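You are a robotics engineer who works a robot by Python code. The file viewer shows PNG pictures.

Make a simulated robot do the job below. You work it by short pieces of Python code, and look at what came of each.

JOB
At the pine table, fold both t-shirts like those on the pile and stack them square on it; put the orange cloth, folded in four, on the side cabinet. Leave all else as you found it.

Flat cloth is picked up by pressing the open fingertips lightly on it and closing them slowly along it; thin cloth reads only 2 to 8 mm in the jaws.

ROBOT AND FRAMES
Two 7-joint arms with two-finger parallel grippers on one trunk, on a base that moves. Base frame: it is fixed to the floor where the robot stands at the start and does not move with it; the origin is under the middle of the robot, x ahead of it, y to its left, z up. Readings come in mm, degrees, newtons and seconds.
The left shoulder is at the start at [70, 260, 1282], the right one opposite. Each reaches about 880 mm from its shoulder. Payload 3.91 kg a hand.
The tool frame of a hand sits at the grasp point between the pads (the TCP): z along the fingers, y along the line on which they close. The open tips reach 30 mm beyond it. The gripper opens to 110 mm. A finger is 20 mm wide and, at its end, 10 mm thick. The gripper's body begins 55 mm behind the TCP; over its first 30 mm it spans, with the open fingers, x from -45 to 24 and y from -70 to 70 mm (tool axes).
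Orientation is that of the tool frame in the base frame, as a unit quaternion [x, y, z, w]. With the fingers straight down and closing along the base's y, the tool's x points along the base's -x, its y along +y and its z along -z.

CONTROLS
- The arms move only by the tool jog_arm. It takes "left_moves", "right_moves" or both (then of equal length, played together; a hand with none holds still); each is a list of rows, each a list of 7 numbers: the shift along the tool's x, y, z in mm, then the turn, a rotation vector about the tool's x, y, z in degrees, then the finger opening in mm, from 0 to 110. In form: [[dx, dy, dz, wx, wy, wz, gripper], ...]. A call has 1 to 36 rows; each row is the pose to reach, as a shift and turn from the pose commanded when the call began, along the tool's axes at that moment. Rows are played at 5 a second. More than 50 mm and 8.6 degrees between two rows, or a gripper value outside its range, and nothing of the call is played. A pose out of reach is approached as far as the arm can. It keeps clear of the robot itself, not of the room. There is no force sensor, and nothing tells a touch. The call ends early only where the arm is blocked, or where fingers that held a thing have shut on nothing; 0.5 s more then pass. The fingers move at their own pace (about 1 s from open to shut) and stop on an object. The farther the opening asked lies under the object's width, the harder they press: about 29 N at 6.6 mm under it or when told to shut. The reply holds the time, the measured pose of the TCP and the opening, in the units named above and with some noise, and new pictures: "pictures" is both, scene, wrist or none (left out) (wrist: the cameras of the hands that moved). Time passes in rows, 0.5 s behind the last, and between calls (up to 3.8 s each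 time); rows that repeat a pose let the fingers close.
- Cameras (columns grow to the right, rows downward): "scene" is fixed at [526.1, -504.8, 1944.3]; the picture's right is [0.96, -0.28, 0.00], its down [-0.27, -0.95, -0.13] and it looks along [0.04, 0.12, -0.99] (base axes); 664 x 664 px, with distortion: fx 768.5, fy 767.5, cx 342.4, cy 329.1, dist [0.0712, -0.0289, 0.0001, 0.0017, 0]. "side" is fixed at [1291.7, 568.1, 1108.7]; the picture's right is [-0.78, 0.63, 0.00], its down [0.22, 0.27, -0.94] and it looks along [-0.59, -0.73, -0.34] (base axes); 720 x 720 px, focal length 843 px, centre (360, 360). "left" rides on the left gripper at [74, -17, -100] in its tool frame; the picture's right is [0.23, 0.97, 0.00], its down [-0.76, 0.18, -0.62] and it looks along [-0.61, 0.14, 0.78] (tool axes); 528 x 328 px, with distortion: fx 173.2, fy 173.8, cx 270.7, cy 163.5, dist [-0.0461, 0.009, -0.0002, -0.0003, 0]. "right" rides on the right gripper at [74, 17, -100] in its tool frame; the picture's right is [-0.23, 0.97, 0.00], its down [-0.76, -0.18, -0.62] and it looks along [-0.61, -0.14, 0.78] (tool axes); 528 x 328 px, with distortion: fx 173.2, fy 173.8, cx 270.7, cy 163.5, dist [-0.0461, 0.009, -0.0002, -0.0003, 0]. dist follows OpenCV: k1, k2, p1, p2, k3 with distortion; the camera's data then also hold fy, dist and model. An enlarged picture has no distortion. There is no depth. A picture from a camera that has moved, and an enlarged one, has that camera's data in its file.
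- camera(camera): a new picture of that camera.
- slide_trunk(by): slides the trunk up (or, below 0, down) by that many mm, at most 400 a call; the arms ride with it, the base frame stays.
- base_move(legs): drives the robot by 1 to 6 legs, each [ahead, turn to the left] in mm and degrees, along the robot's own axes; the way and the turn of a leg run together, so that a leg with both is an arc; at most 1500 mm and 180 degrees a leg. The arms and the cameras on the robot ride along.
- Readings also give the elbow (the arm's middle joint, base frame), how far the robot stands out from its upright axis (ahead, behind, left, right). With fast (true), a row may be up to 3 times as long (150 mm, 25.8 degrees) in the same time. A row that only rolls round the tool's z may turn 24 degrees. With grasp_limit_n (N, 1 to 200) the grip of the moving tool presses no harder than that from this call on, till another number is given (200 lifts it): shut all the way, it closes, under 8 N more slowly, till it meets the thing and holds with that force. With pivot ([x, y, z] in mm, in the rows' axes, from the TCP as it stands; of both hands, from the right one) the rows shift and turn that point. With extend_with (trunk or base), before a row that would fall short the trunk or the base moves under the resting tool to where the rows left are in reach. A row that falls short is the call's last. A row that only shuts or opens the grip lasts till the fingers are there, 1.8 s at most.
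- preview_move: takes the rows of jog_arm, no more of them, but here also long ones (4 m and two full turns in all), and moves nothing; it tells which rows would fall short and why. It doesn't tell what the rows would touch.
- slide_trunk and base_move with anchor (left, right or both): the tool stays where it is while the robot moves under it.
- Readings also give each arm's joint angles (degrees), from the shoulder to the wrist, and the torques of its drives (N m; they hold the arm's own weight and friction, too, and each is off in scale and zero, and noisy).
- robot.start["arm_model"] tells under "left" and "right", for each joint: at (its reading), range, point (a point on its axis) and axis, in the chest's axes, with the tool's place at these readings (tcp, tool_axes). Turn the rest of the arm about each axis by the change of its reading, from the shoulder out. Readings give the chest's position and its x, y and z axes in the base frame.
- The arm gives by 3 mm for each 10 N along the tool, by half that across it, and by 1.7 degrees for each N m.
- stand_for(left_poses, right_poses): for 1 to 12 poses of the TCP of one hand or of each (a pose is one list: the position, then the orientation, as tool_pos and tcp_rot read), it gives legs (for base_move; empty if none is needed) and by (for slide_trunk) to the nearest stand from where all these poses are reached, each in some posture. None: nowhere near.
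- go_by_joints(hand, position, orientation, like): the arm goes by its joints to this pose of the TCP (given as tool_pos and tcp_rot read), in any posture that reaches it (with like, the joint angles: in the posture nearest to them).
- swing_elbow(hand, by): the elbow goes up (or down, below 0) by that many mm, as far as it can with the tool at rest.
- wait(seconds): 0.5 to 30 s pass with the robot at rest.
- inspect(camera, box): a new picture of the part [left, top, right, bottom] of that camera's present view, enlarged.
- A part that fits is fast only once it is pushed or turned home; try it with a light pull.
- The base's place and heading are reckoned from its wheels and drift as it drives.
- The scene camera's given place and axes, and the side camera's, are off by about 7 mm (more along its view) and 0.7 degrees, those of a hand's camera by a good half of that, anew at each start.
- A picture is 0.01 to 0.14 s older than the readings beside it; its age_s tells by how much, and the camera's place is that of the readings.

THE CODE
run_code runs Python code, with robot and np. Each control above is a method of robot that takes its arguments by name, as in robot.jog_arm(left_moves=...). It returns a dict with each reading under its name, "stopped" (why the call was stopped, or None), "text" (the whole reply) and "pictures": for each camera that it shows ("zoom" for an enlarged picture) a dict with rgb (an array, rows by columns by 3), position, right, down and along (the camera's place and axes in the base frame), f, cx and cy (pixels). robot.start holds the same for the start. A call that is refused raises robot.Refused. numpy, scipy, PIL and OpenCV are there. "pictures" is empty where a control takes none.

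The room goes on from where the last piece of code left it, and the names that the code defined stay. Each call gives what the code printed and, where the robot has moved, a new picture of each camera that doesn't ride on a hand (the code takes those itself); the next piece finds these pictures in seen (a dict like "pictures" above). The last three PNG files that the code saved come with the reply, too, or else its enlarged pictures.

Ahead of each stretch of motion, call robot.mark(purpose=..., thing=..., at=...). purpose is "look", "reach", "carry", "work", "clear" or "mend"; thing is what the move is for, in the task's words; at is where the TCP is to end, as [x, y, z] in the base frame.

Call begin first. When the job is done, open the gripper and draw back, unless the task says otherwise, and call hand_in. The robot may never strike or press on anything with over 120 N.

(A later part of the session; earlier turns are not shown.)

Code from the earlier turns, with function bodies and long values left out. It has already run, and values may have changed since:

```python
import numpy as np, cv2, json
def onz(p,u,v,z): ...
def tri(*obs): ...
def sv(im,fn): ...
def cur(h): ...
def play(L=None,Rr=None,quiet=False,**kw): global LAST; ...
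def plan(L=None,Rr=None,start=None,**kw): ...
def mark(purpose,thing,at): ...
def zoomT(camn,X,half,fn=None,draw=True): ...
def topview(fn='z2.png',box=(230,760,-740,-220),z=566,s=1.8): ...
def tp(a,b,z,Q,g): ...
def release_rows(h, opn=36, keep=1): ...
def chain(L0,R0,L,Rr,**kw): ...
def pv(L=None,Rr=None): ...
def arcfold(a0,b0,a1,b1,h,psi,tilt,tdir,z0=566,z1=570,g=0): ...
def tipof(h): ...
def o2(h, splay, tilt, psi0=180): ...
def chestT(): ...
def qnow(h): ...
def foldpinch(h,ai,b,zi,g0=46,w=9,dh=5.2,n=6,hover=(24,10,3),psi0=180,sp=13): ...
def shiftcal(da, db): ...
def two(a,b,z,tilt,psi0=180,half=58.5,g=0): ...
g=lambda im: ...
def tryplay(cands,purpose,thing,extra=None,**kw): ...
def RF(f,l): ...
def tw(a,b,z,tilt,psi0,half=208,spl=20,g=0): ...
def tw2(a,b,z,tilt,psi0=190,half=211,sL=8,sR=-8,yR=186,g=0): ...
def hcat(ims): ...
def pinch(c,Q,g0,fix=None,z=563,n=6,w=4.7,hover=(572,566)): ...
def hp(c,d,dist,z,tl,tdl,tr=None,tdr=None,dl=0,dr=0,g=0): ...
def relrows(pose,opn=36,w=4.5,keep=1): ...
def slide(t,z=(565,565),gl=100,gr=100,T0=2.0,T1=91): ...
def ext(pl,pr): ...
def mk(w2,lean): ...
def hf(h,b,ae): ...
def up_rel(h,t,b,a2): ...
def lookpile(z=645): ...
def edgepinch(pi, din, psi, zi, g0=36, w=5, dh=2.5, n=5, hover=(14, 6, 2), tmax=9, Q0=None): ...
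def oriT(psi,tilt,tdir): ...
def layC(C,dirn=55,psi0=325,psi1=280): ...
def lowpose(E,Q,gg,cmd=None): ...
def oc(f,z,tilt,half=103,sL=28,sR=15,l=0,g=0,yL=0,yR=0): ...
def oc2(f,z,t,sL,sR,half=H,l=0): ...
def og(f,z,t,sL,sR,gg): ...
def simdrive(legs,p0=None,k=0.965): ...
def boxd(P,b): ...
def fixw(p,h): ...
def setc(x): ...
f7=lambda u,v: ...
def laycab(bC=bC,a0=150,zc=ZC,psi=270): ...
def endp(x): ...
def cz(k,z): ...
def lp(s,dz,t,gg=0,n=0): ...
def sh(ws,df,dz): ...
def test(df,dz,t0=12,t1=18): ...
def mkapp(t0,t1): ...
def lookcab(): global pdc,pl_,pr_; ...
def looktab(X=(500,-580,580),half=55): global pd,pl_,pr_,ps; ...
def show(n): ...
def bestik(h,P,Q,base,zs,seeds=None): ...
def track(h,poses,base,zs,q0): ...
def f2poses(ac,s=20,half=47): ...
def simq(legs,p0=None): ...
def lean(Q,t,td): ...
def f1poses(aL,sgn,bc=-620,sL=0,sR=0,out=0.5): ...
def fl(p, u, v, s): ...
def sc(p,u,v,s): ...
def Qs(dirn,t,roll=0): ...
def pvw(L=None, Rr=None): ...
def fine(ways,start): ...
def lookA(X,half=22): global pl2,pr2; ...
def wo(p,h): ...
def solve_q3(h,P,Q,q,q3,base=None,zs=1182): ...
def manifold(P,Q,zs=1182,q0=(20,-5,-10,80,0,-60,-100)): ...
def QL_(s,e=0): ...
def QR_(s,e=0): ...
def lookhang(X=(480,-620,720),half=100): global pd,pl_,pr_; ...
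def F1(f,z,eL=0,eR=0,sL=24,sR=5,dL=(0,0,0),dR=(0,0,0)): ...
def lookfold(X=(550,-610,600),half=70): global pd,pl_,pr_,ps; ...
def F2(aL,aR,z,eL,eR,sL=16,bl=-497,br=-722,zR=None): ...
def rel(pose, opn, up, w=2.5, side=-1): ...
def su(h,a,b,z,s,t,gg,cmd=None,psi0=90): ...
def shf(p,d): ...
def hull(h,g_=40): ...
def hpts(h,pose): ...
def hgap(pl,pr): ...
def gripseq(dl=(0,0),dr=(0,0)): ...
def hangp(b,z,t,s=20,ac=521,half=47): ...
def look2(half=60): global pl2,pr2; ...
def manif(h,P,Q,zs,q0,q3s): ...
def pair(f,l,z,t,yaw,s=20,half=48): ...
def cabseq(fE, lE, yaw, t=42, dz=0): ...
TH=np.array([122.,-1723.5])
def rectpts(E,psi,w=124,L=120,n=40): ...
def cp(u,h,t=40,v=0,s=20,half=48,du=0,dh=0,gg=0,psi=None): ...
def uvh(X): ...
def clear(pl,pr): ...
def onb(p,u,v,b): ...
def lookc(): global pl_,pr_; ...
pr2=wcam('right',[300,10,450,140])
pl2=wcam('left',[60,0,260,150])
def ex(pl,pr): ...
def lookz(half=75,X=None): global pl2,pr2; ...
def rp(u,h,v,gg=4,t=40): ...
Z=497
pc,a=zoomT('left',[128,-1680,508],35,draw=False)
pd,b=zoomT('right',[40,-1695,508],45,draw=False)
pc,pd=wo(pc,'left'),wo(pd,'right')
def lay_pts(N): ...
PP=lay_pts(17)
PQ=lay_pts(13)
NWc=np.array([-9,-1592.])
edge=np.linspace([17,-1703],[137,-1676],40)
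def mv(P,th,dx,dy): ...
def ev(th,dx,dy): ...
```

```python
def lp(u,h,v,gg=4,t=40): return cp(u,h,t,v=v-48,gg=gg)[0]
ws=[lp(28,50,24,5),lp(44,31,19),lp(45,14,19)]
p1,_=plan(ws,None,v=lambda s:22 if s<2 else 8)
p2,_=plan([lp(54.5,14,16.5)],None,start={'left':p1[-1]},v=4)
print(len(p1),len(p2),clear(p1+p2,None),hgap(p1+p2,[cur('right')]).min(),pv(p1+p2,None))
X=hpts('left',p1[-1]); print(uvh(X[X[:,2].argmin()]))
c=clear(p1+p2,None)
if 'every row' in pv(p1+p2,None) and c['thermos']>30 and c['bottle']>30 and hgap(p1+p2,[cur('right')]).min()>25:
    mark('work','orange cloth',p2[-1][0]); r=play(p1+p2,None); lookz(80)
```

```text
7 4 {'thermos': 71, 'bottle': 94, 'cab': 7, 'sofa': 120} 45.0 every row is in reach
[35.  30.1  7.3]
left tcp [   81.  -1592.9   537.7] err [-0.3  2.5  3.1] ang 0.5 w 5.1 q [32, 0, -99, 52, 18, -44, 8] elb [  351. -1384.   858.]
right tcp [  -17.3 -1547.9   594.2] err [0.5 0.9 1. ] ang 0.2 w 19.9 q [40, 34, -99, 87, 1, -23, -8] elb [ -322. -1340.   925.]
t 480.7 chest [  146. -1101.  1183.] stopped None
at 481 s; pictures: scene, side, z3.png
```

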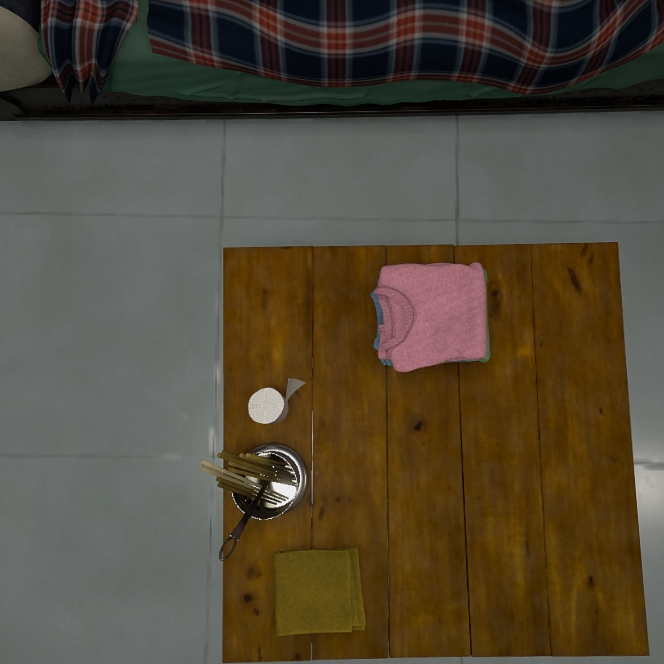

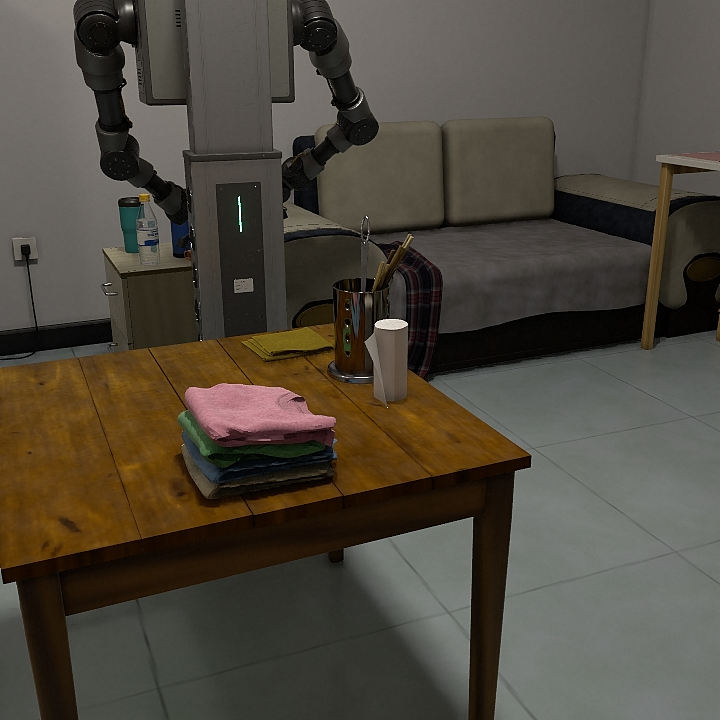

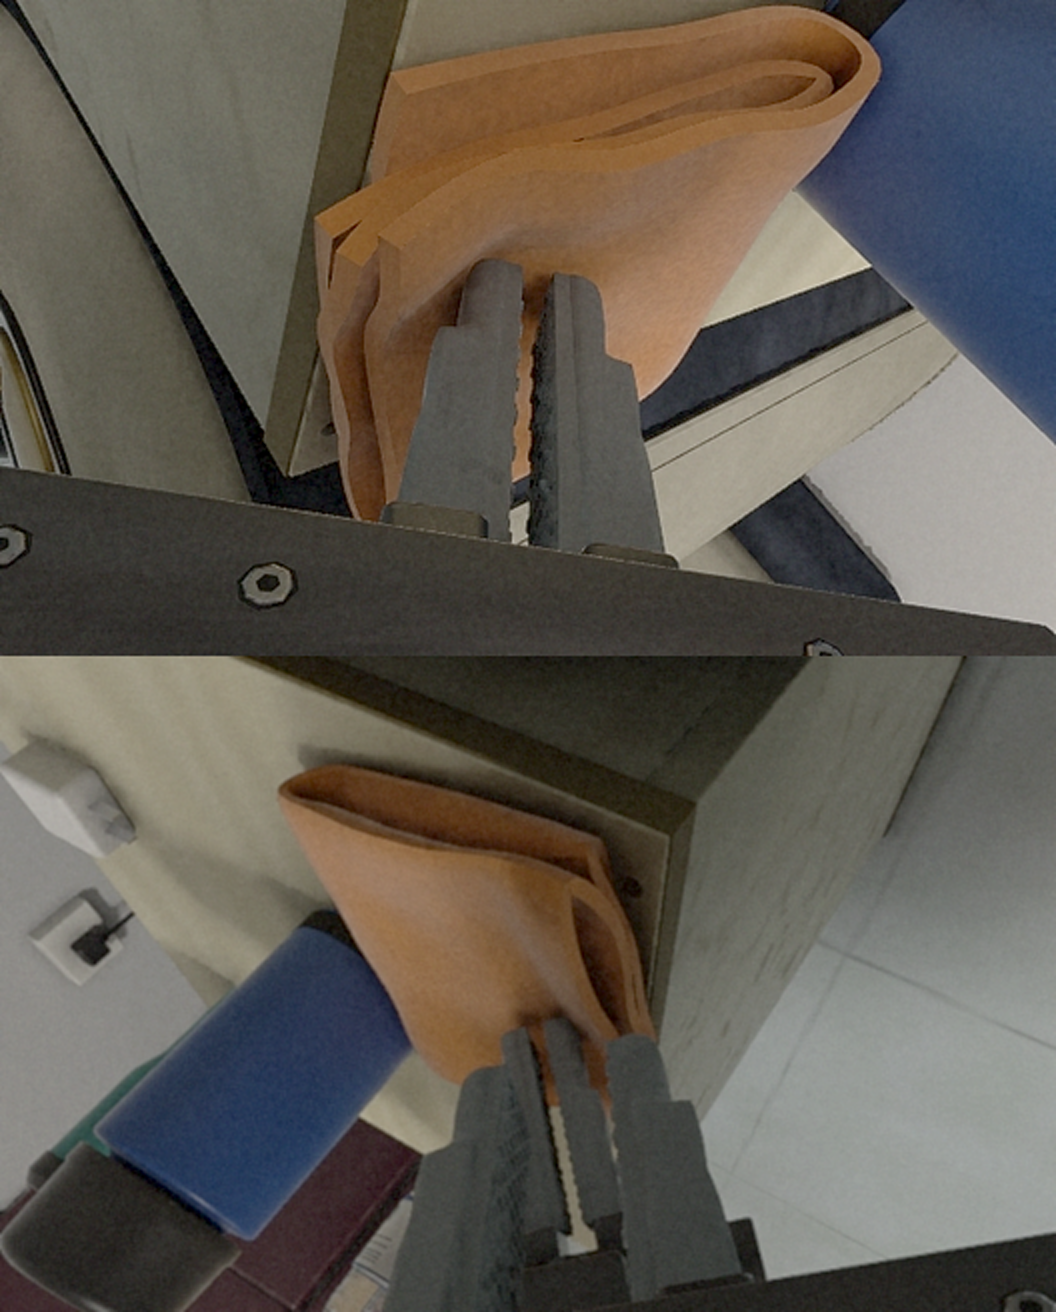

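```python
Z=497
print('N edge',[onz(*sc(pl2,*q,2),Z).round(1).tolist() for q in ((411,0),(393,68),(290,472))])
for nm,q,z in (('A',(391,72),Z+1),('A top',(402,95),Z+3),('D',(315,218),Z+5),('L3',(337,250),Z+8),('top NE',(380,237),Z+12),('foot',(785,7),Z+1)):
    print(nm,onz(*sc(pl2,*q,2),z).round(1))
for nm,q,z in (('NW low',(598,838),Z+6),('NW top',(570,880),Z+20),('loopW',(281,792),Z+16)):
    print(nm,onz(*sc(pr2,q[0],q[1]-656,2),z).round(1))
pc,a=zoomT('left',[115,-1690,508],45,draw=False); pd,b=zoomT('right',[90,-1695,508],35,draw=False); pc,pd=wo(pc,'left'),wo(pd,'right')
sv(cv2.resize(g(np.vstack([a,b])),None,fx=2,fy=2,interpolation=cv2.INTER_CUBIC),'z1.png')
```

```text
N edge [[127.3, -1579.7, 497.0], [117.2, -1579.5, 497.0], [0.5, -1579.0, 497.0]]
A [  117.2 -1578.6   498. ]
A top [  114.8 -1580.    500. ]
D [   94.6 -1568.4   502. ]
L3 [   90.  -1571.5   505. ]
top NE [   95.7 -1575.9   509. ]
foot [  133.3 -1670.9   498. ]
NW low [   -6.3 -1597.6   503. ]
NW top [   -4.  -1597.2   517. ]
loopW [   16.6 -1710.9   513. ]
at 481 s; pictures: z1.png
```

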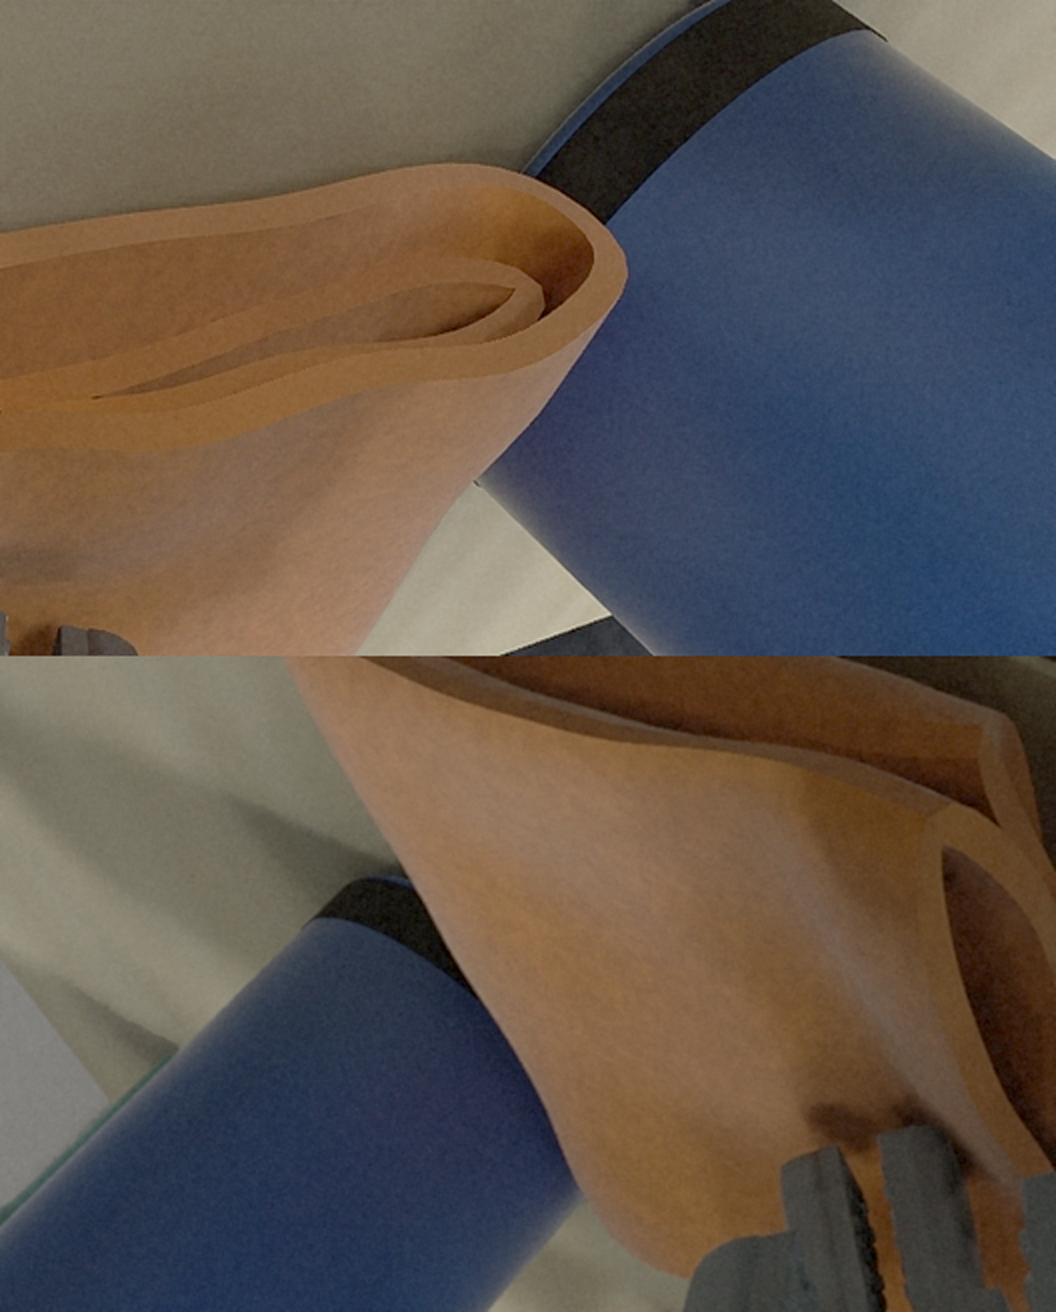

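```python
p1,_=plan([lp(54,30,16.5,5),lp(44,52,22,8)],None,v=lambda s:8 if s<1 else 18)
a,b=cp(-45,150,32,v=0,half=72,gg=60)
a0=lp(5,100,48,35,37); b0=rp(-26,105,-58,38,36)
L2,R2=plan([lp(54,30,16.5,5),lp(44,55,22,8),a0,a],[cur('right'),cur('right'),b0,b],v=lambda s:9 if s<1 else 30)
print(len(L2),clear(L2,R2),hgap(L2,R2).min())
print([np.round(uvh(p[0]+30*p[1][:,2])).tolist() for p in L2])
r=tryplay([(L2,R2)],'clear','orange cloth')
if r: lookc(); lookz(60)
```

```text
9 {'thermos': 71, 'bottle': 94, 'cab': 11, 'sofa': 57} 45.0
[[54.0, 16.0, 18.0], [54.0, 16.0, 27.0], [49.0, 19.0, 46.0], [35.0, 28.0, 68.0], [18.0, 40.0, 87.0], [-0.0, 51.0, 106.0], [-19.0, 60.0, 125.0], [-38.0, 69.0, 144.0], [-45.0, 72.0, 150.0]]
0 9 every row is in reach
left tcp [  113.9 -1487.8   673.3] err [0.2 1.3 0.4] ang 0.2 w 60.1 q [37, 15, -105, 104, 28, -78, 1] elb [  453. -1415.   879.]
right tcp [  -46.4 -1525.3   673. ] err [0.2 0.8 0.1] ang 0.2 w 60.1 q [46, 44, -96, 106, -15, -30, 3] elb [ -377. -1339.   978.]
t 482.9 chest [  146. -1102.  1183.] stopped None
at 483 s; pictures: scene, side, z1.png, z2.png, z3.png
```

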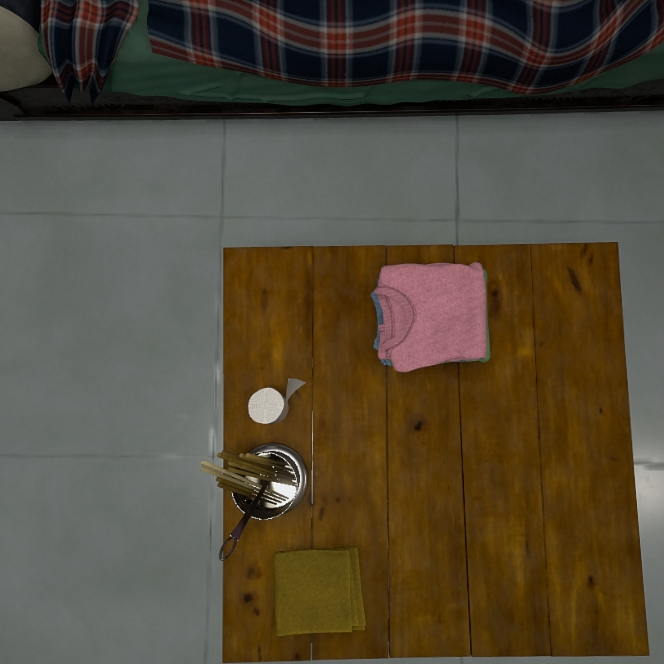

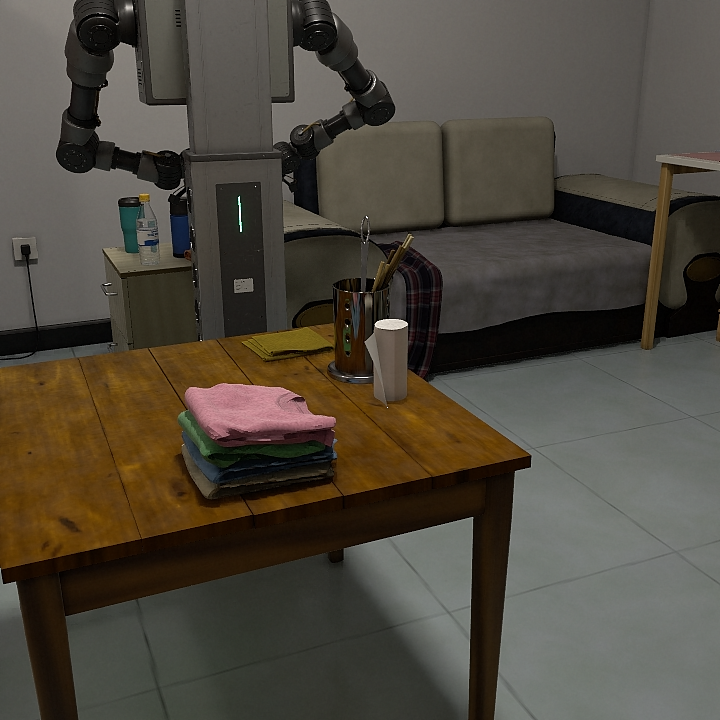

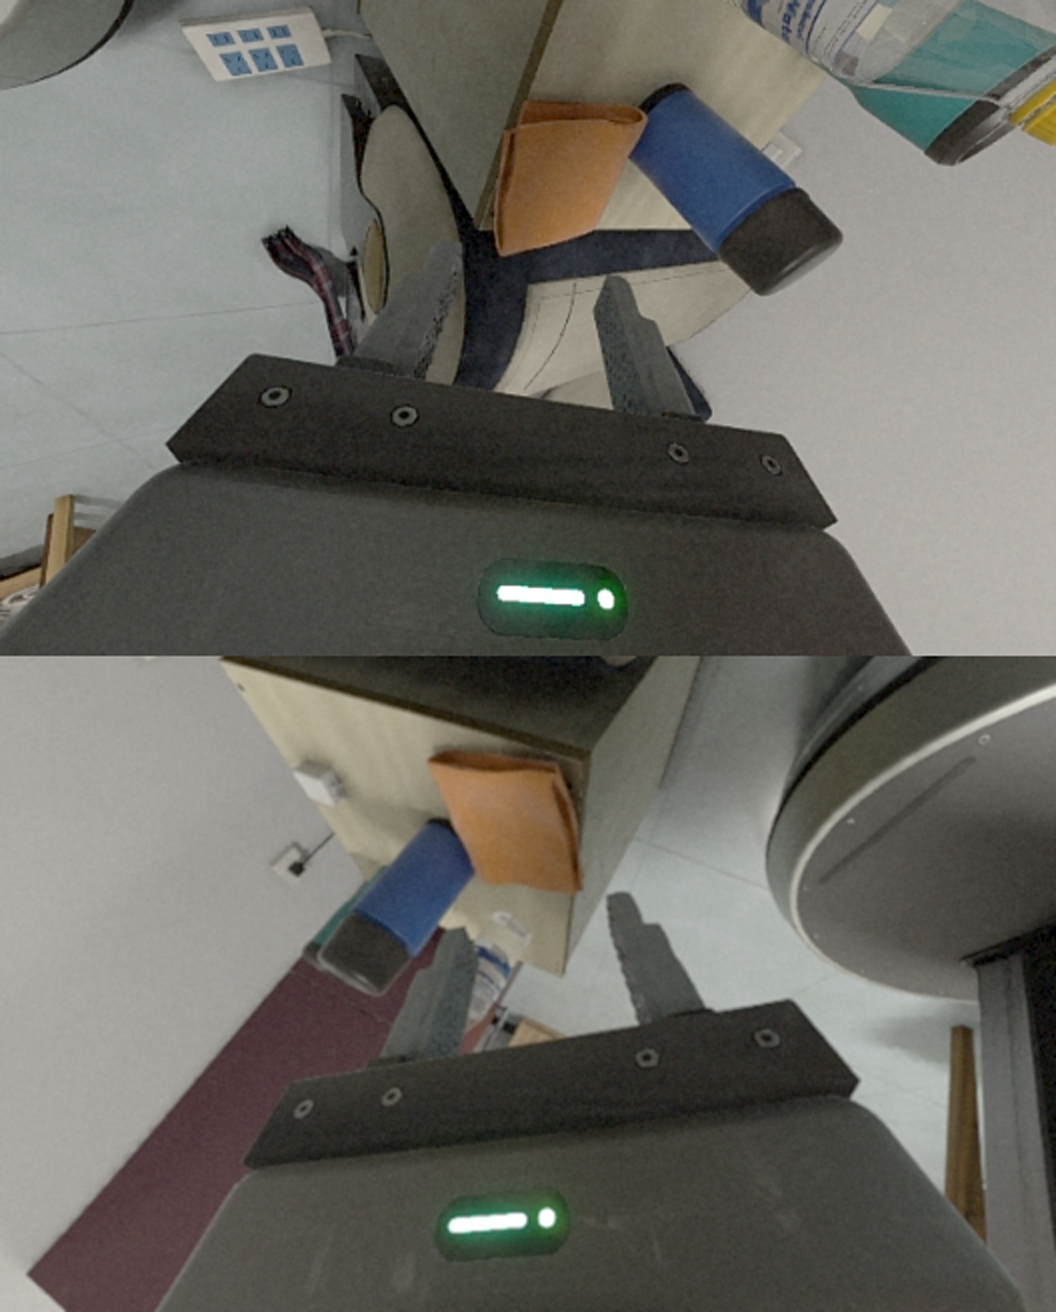

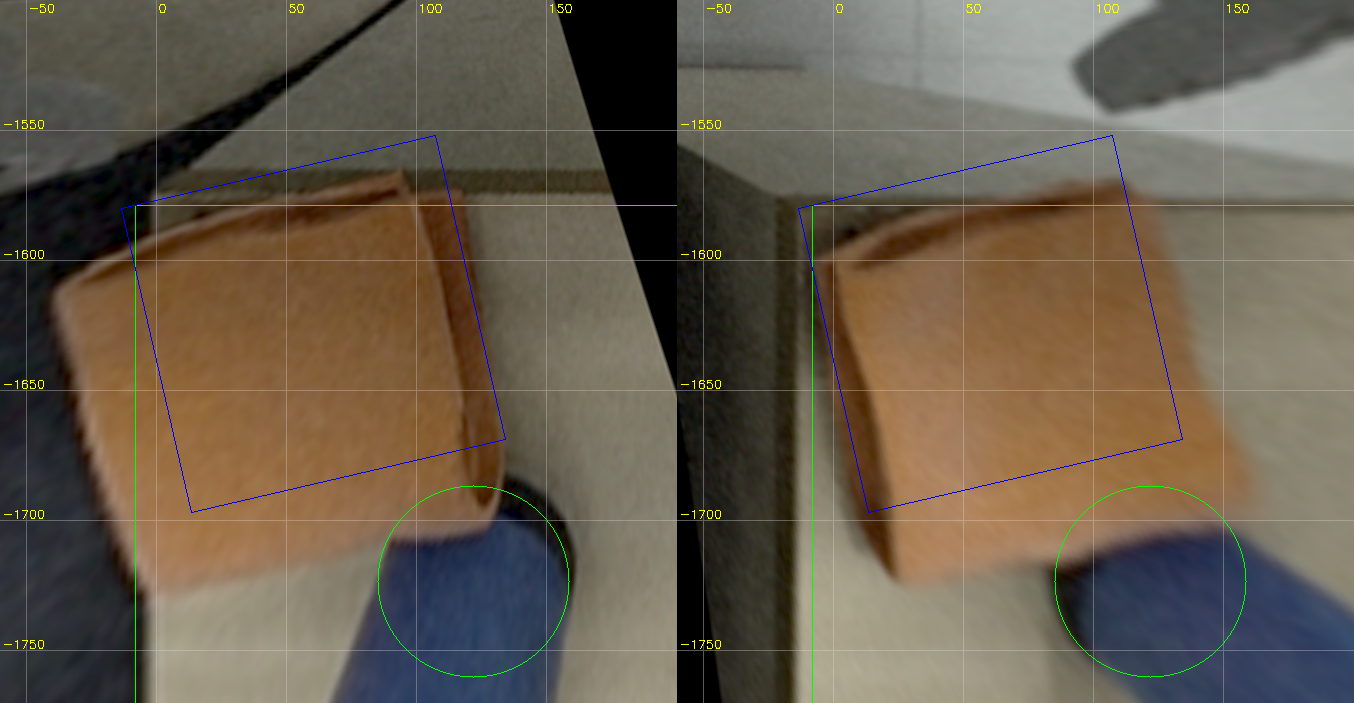

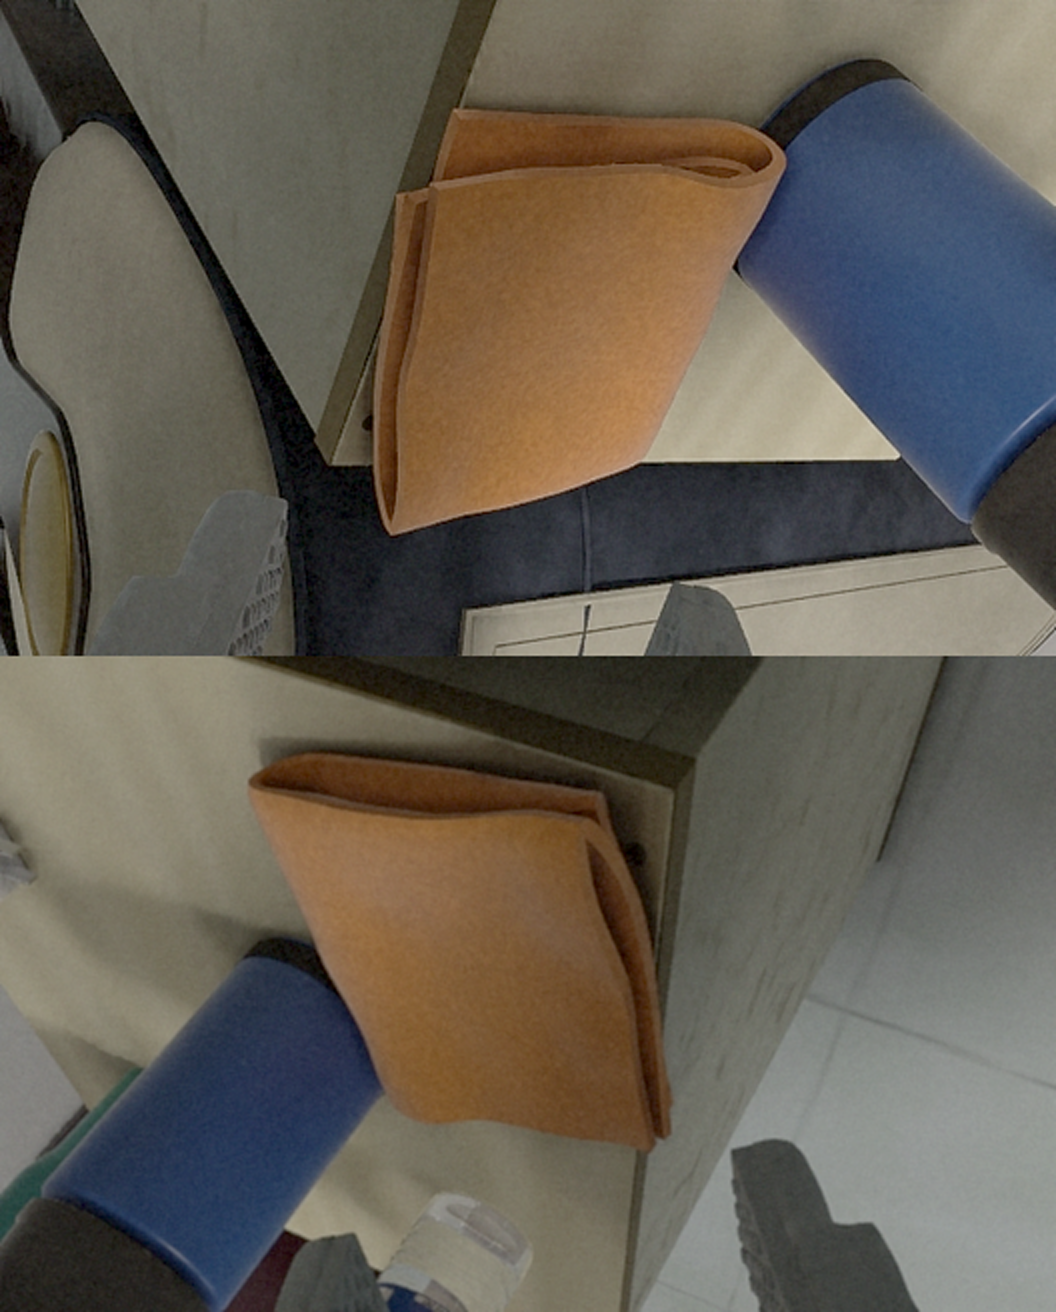

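```python
from PIL import Image
s0=robot.start['pictures']; 
n_sc=robot.camera(camera='scene')['pictures']['scene']['rgb']; n_sd=robot.camera(camera='side')['pictures']['side']['rgb']
Image.fromarray(np.hstack([s0['scene']['rgb'],n_sc])).save('z1.png')
c=lambda im:cv2.resize(im[170:420,80:460],None,fx=2.6,fy=2.6,interpolation=cv2.INTER_CUBIC)
Image.fromarray(g(np.vstack([c(s0['side']['rgb']),c(n_sd)]))).save('z2.png')
a=robot.inspect(camera='scene',box=[350,235,515,400])['pictures']['zoom']['rgb']; b=robot.inspect(camera='side',box=[160,345,360,545])['pictures']['zoom']['rgb']
Image.fromarray(np.hstack([cv2.resize(a,(700,700)),cv2.resize(b,(700,700))])).save('z3.png')
```

```text
at 483 s; pictures: z1.png, z2.png, z3.png
```

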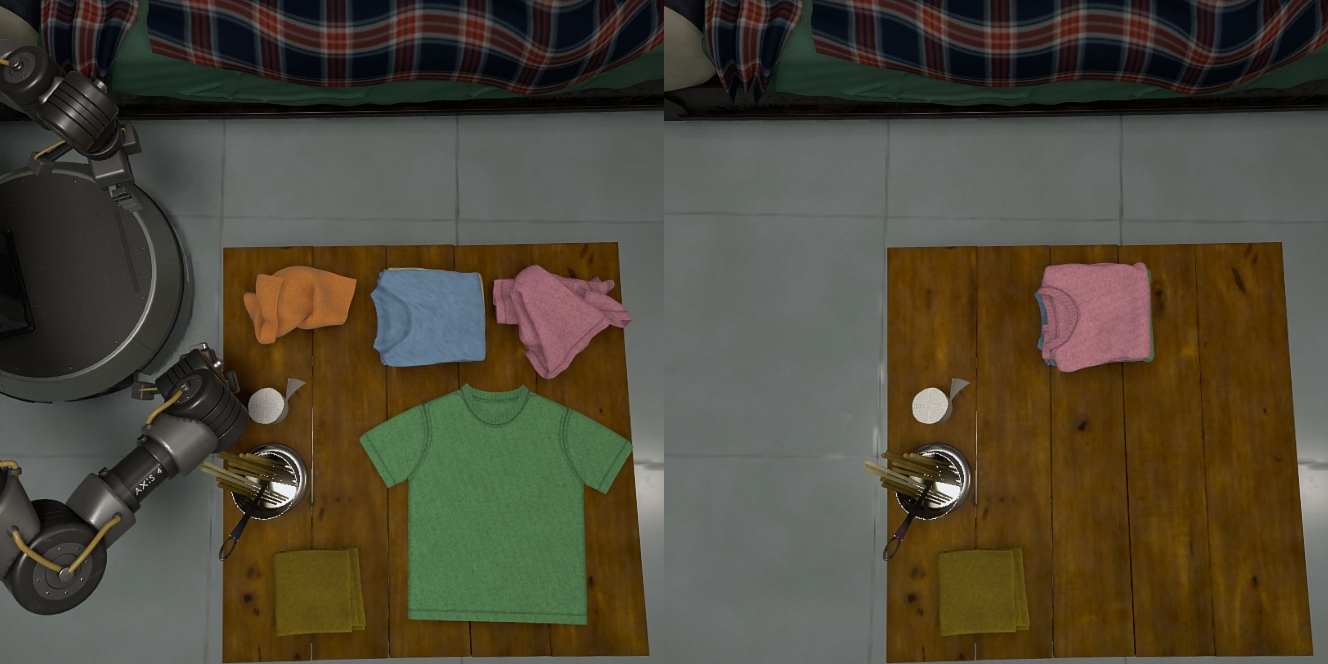

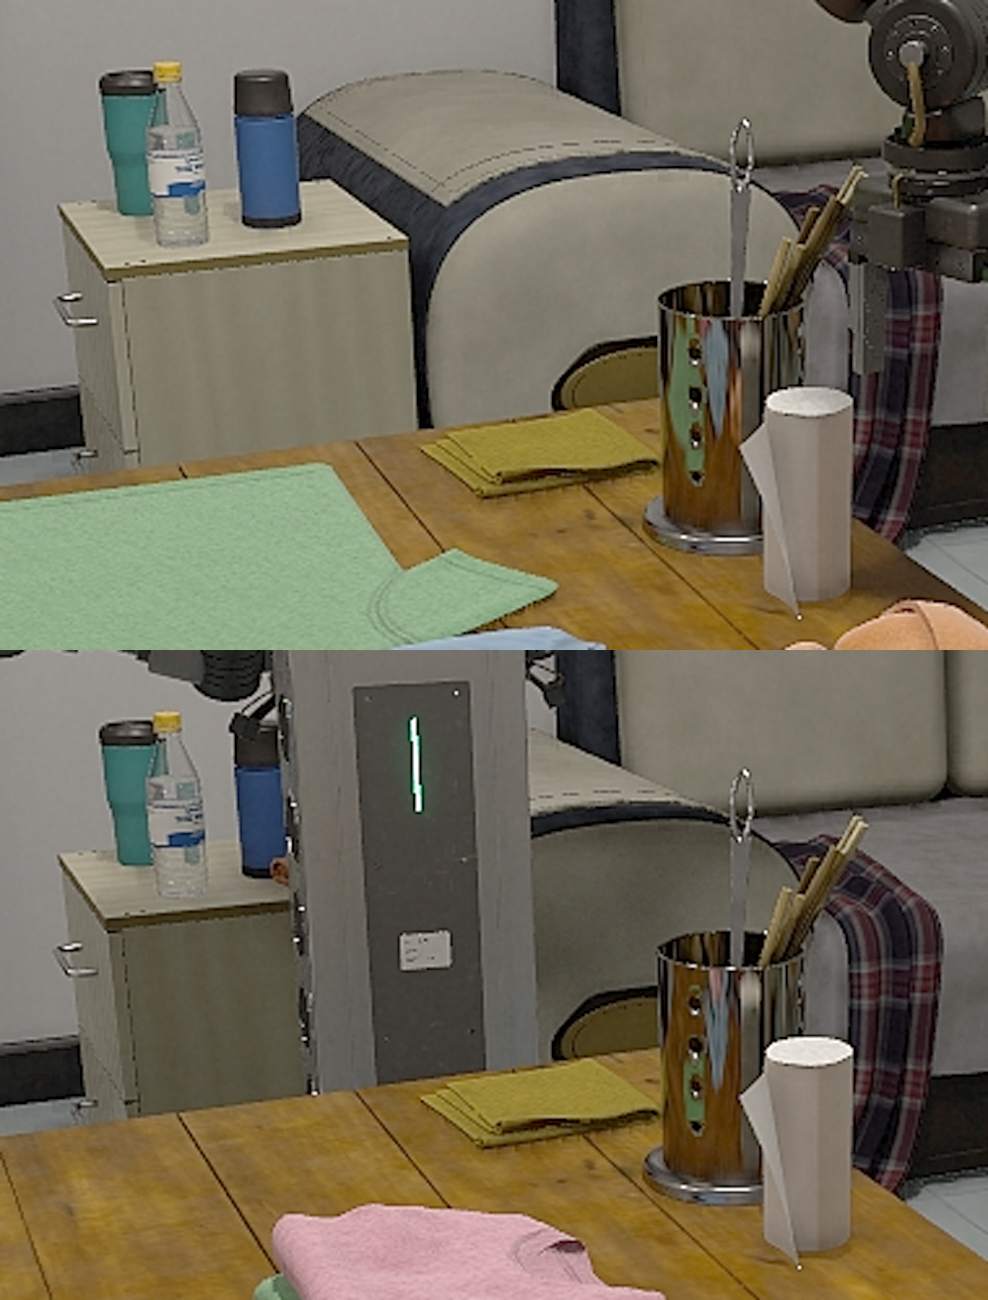

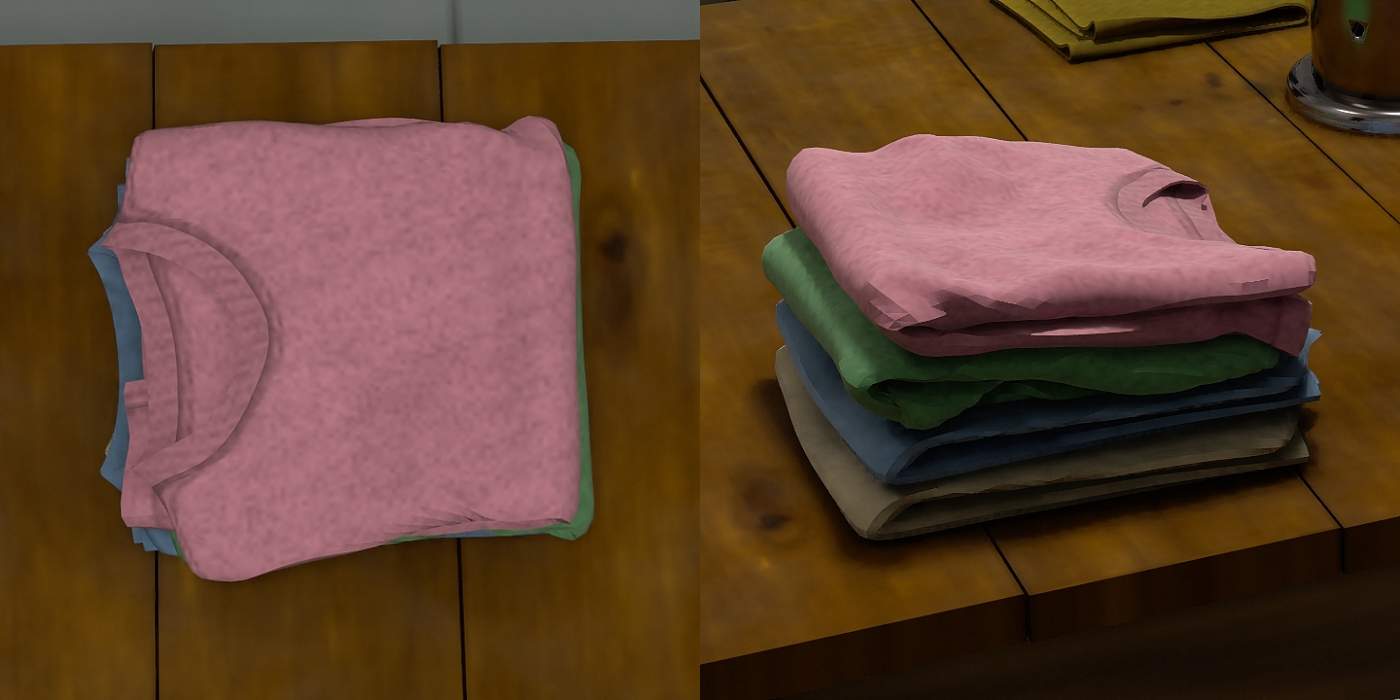

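Request:
hand_in()

```text
Handed in.
```

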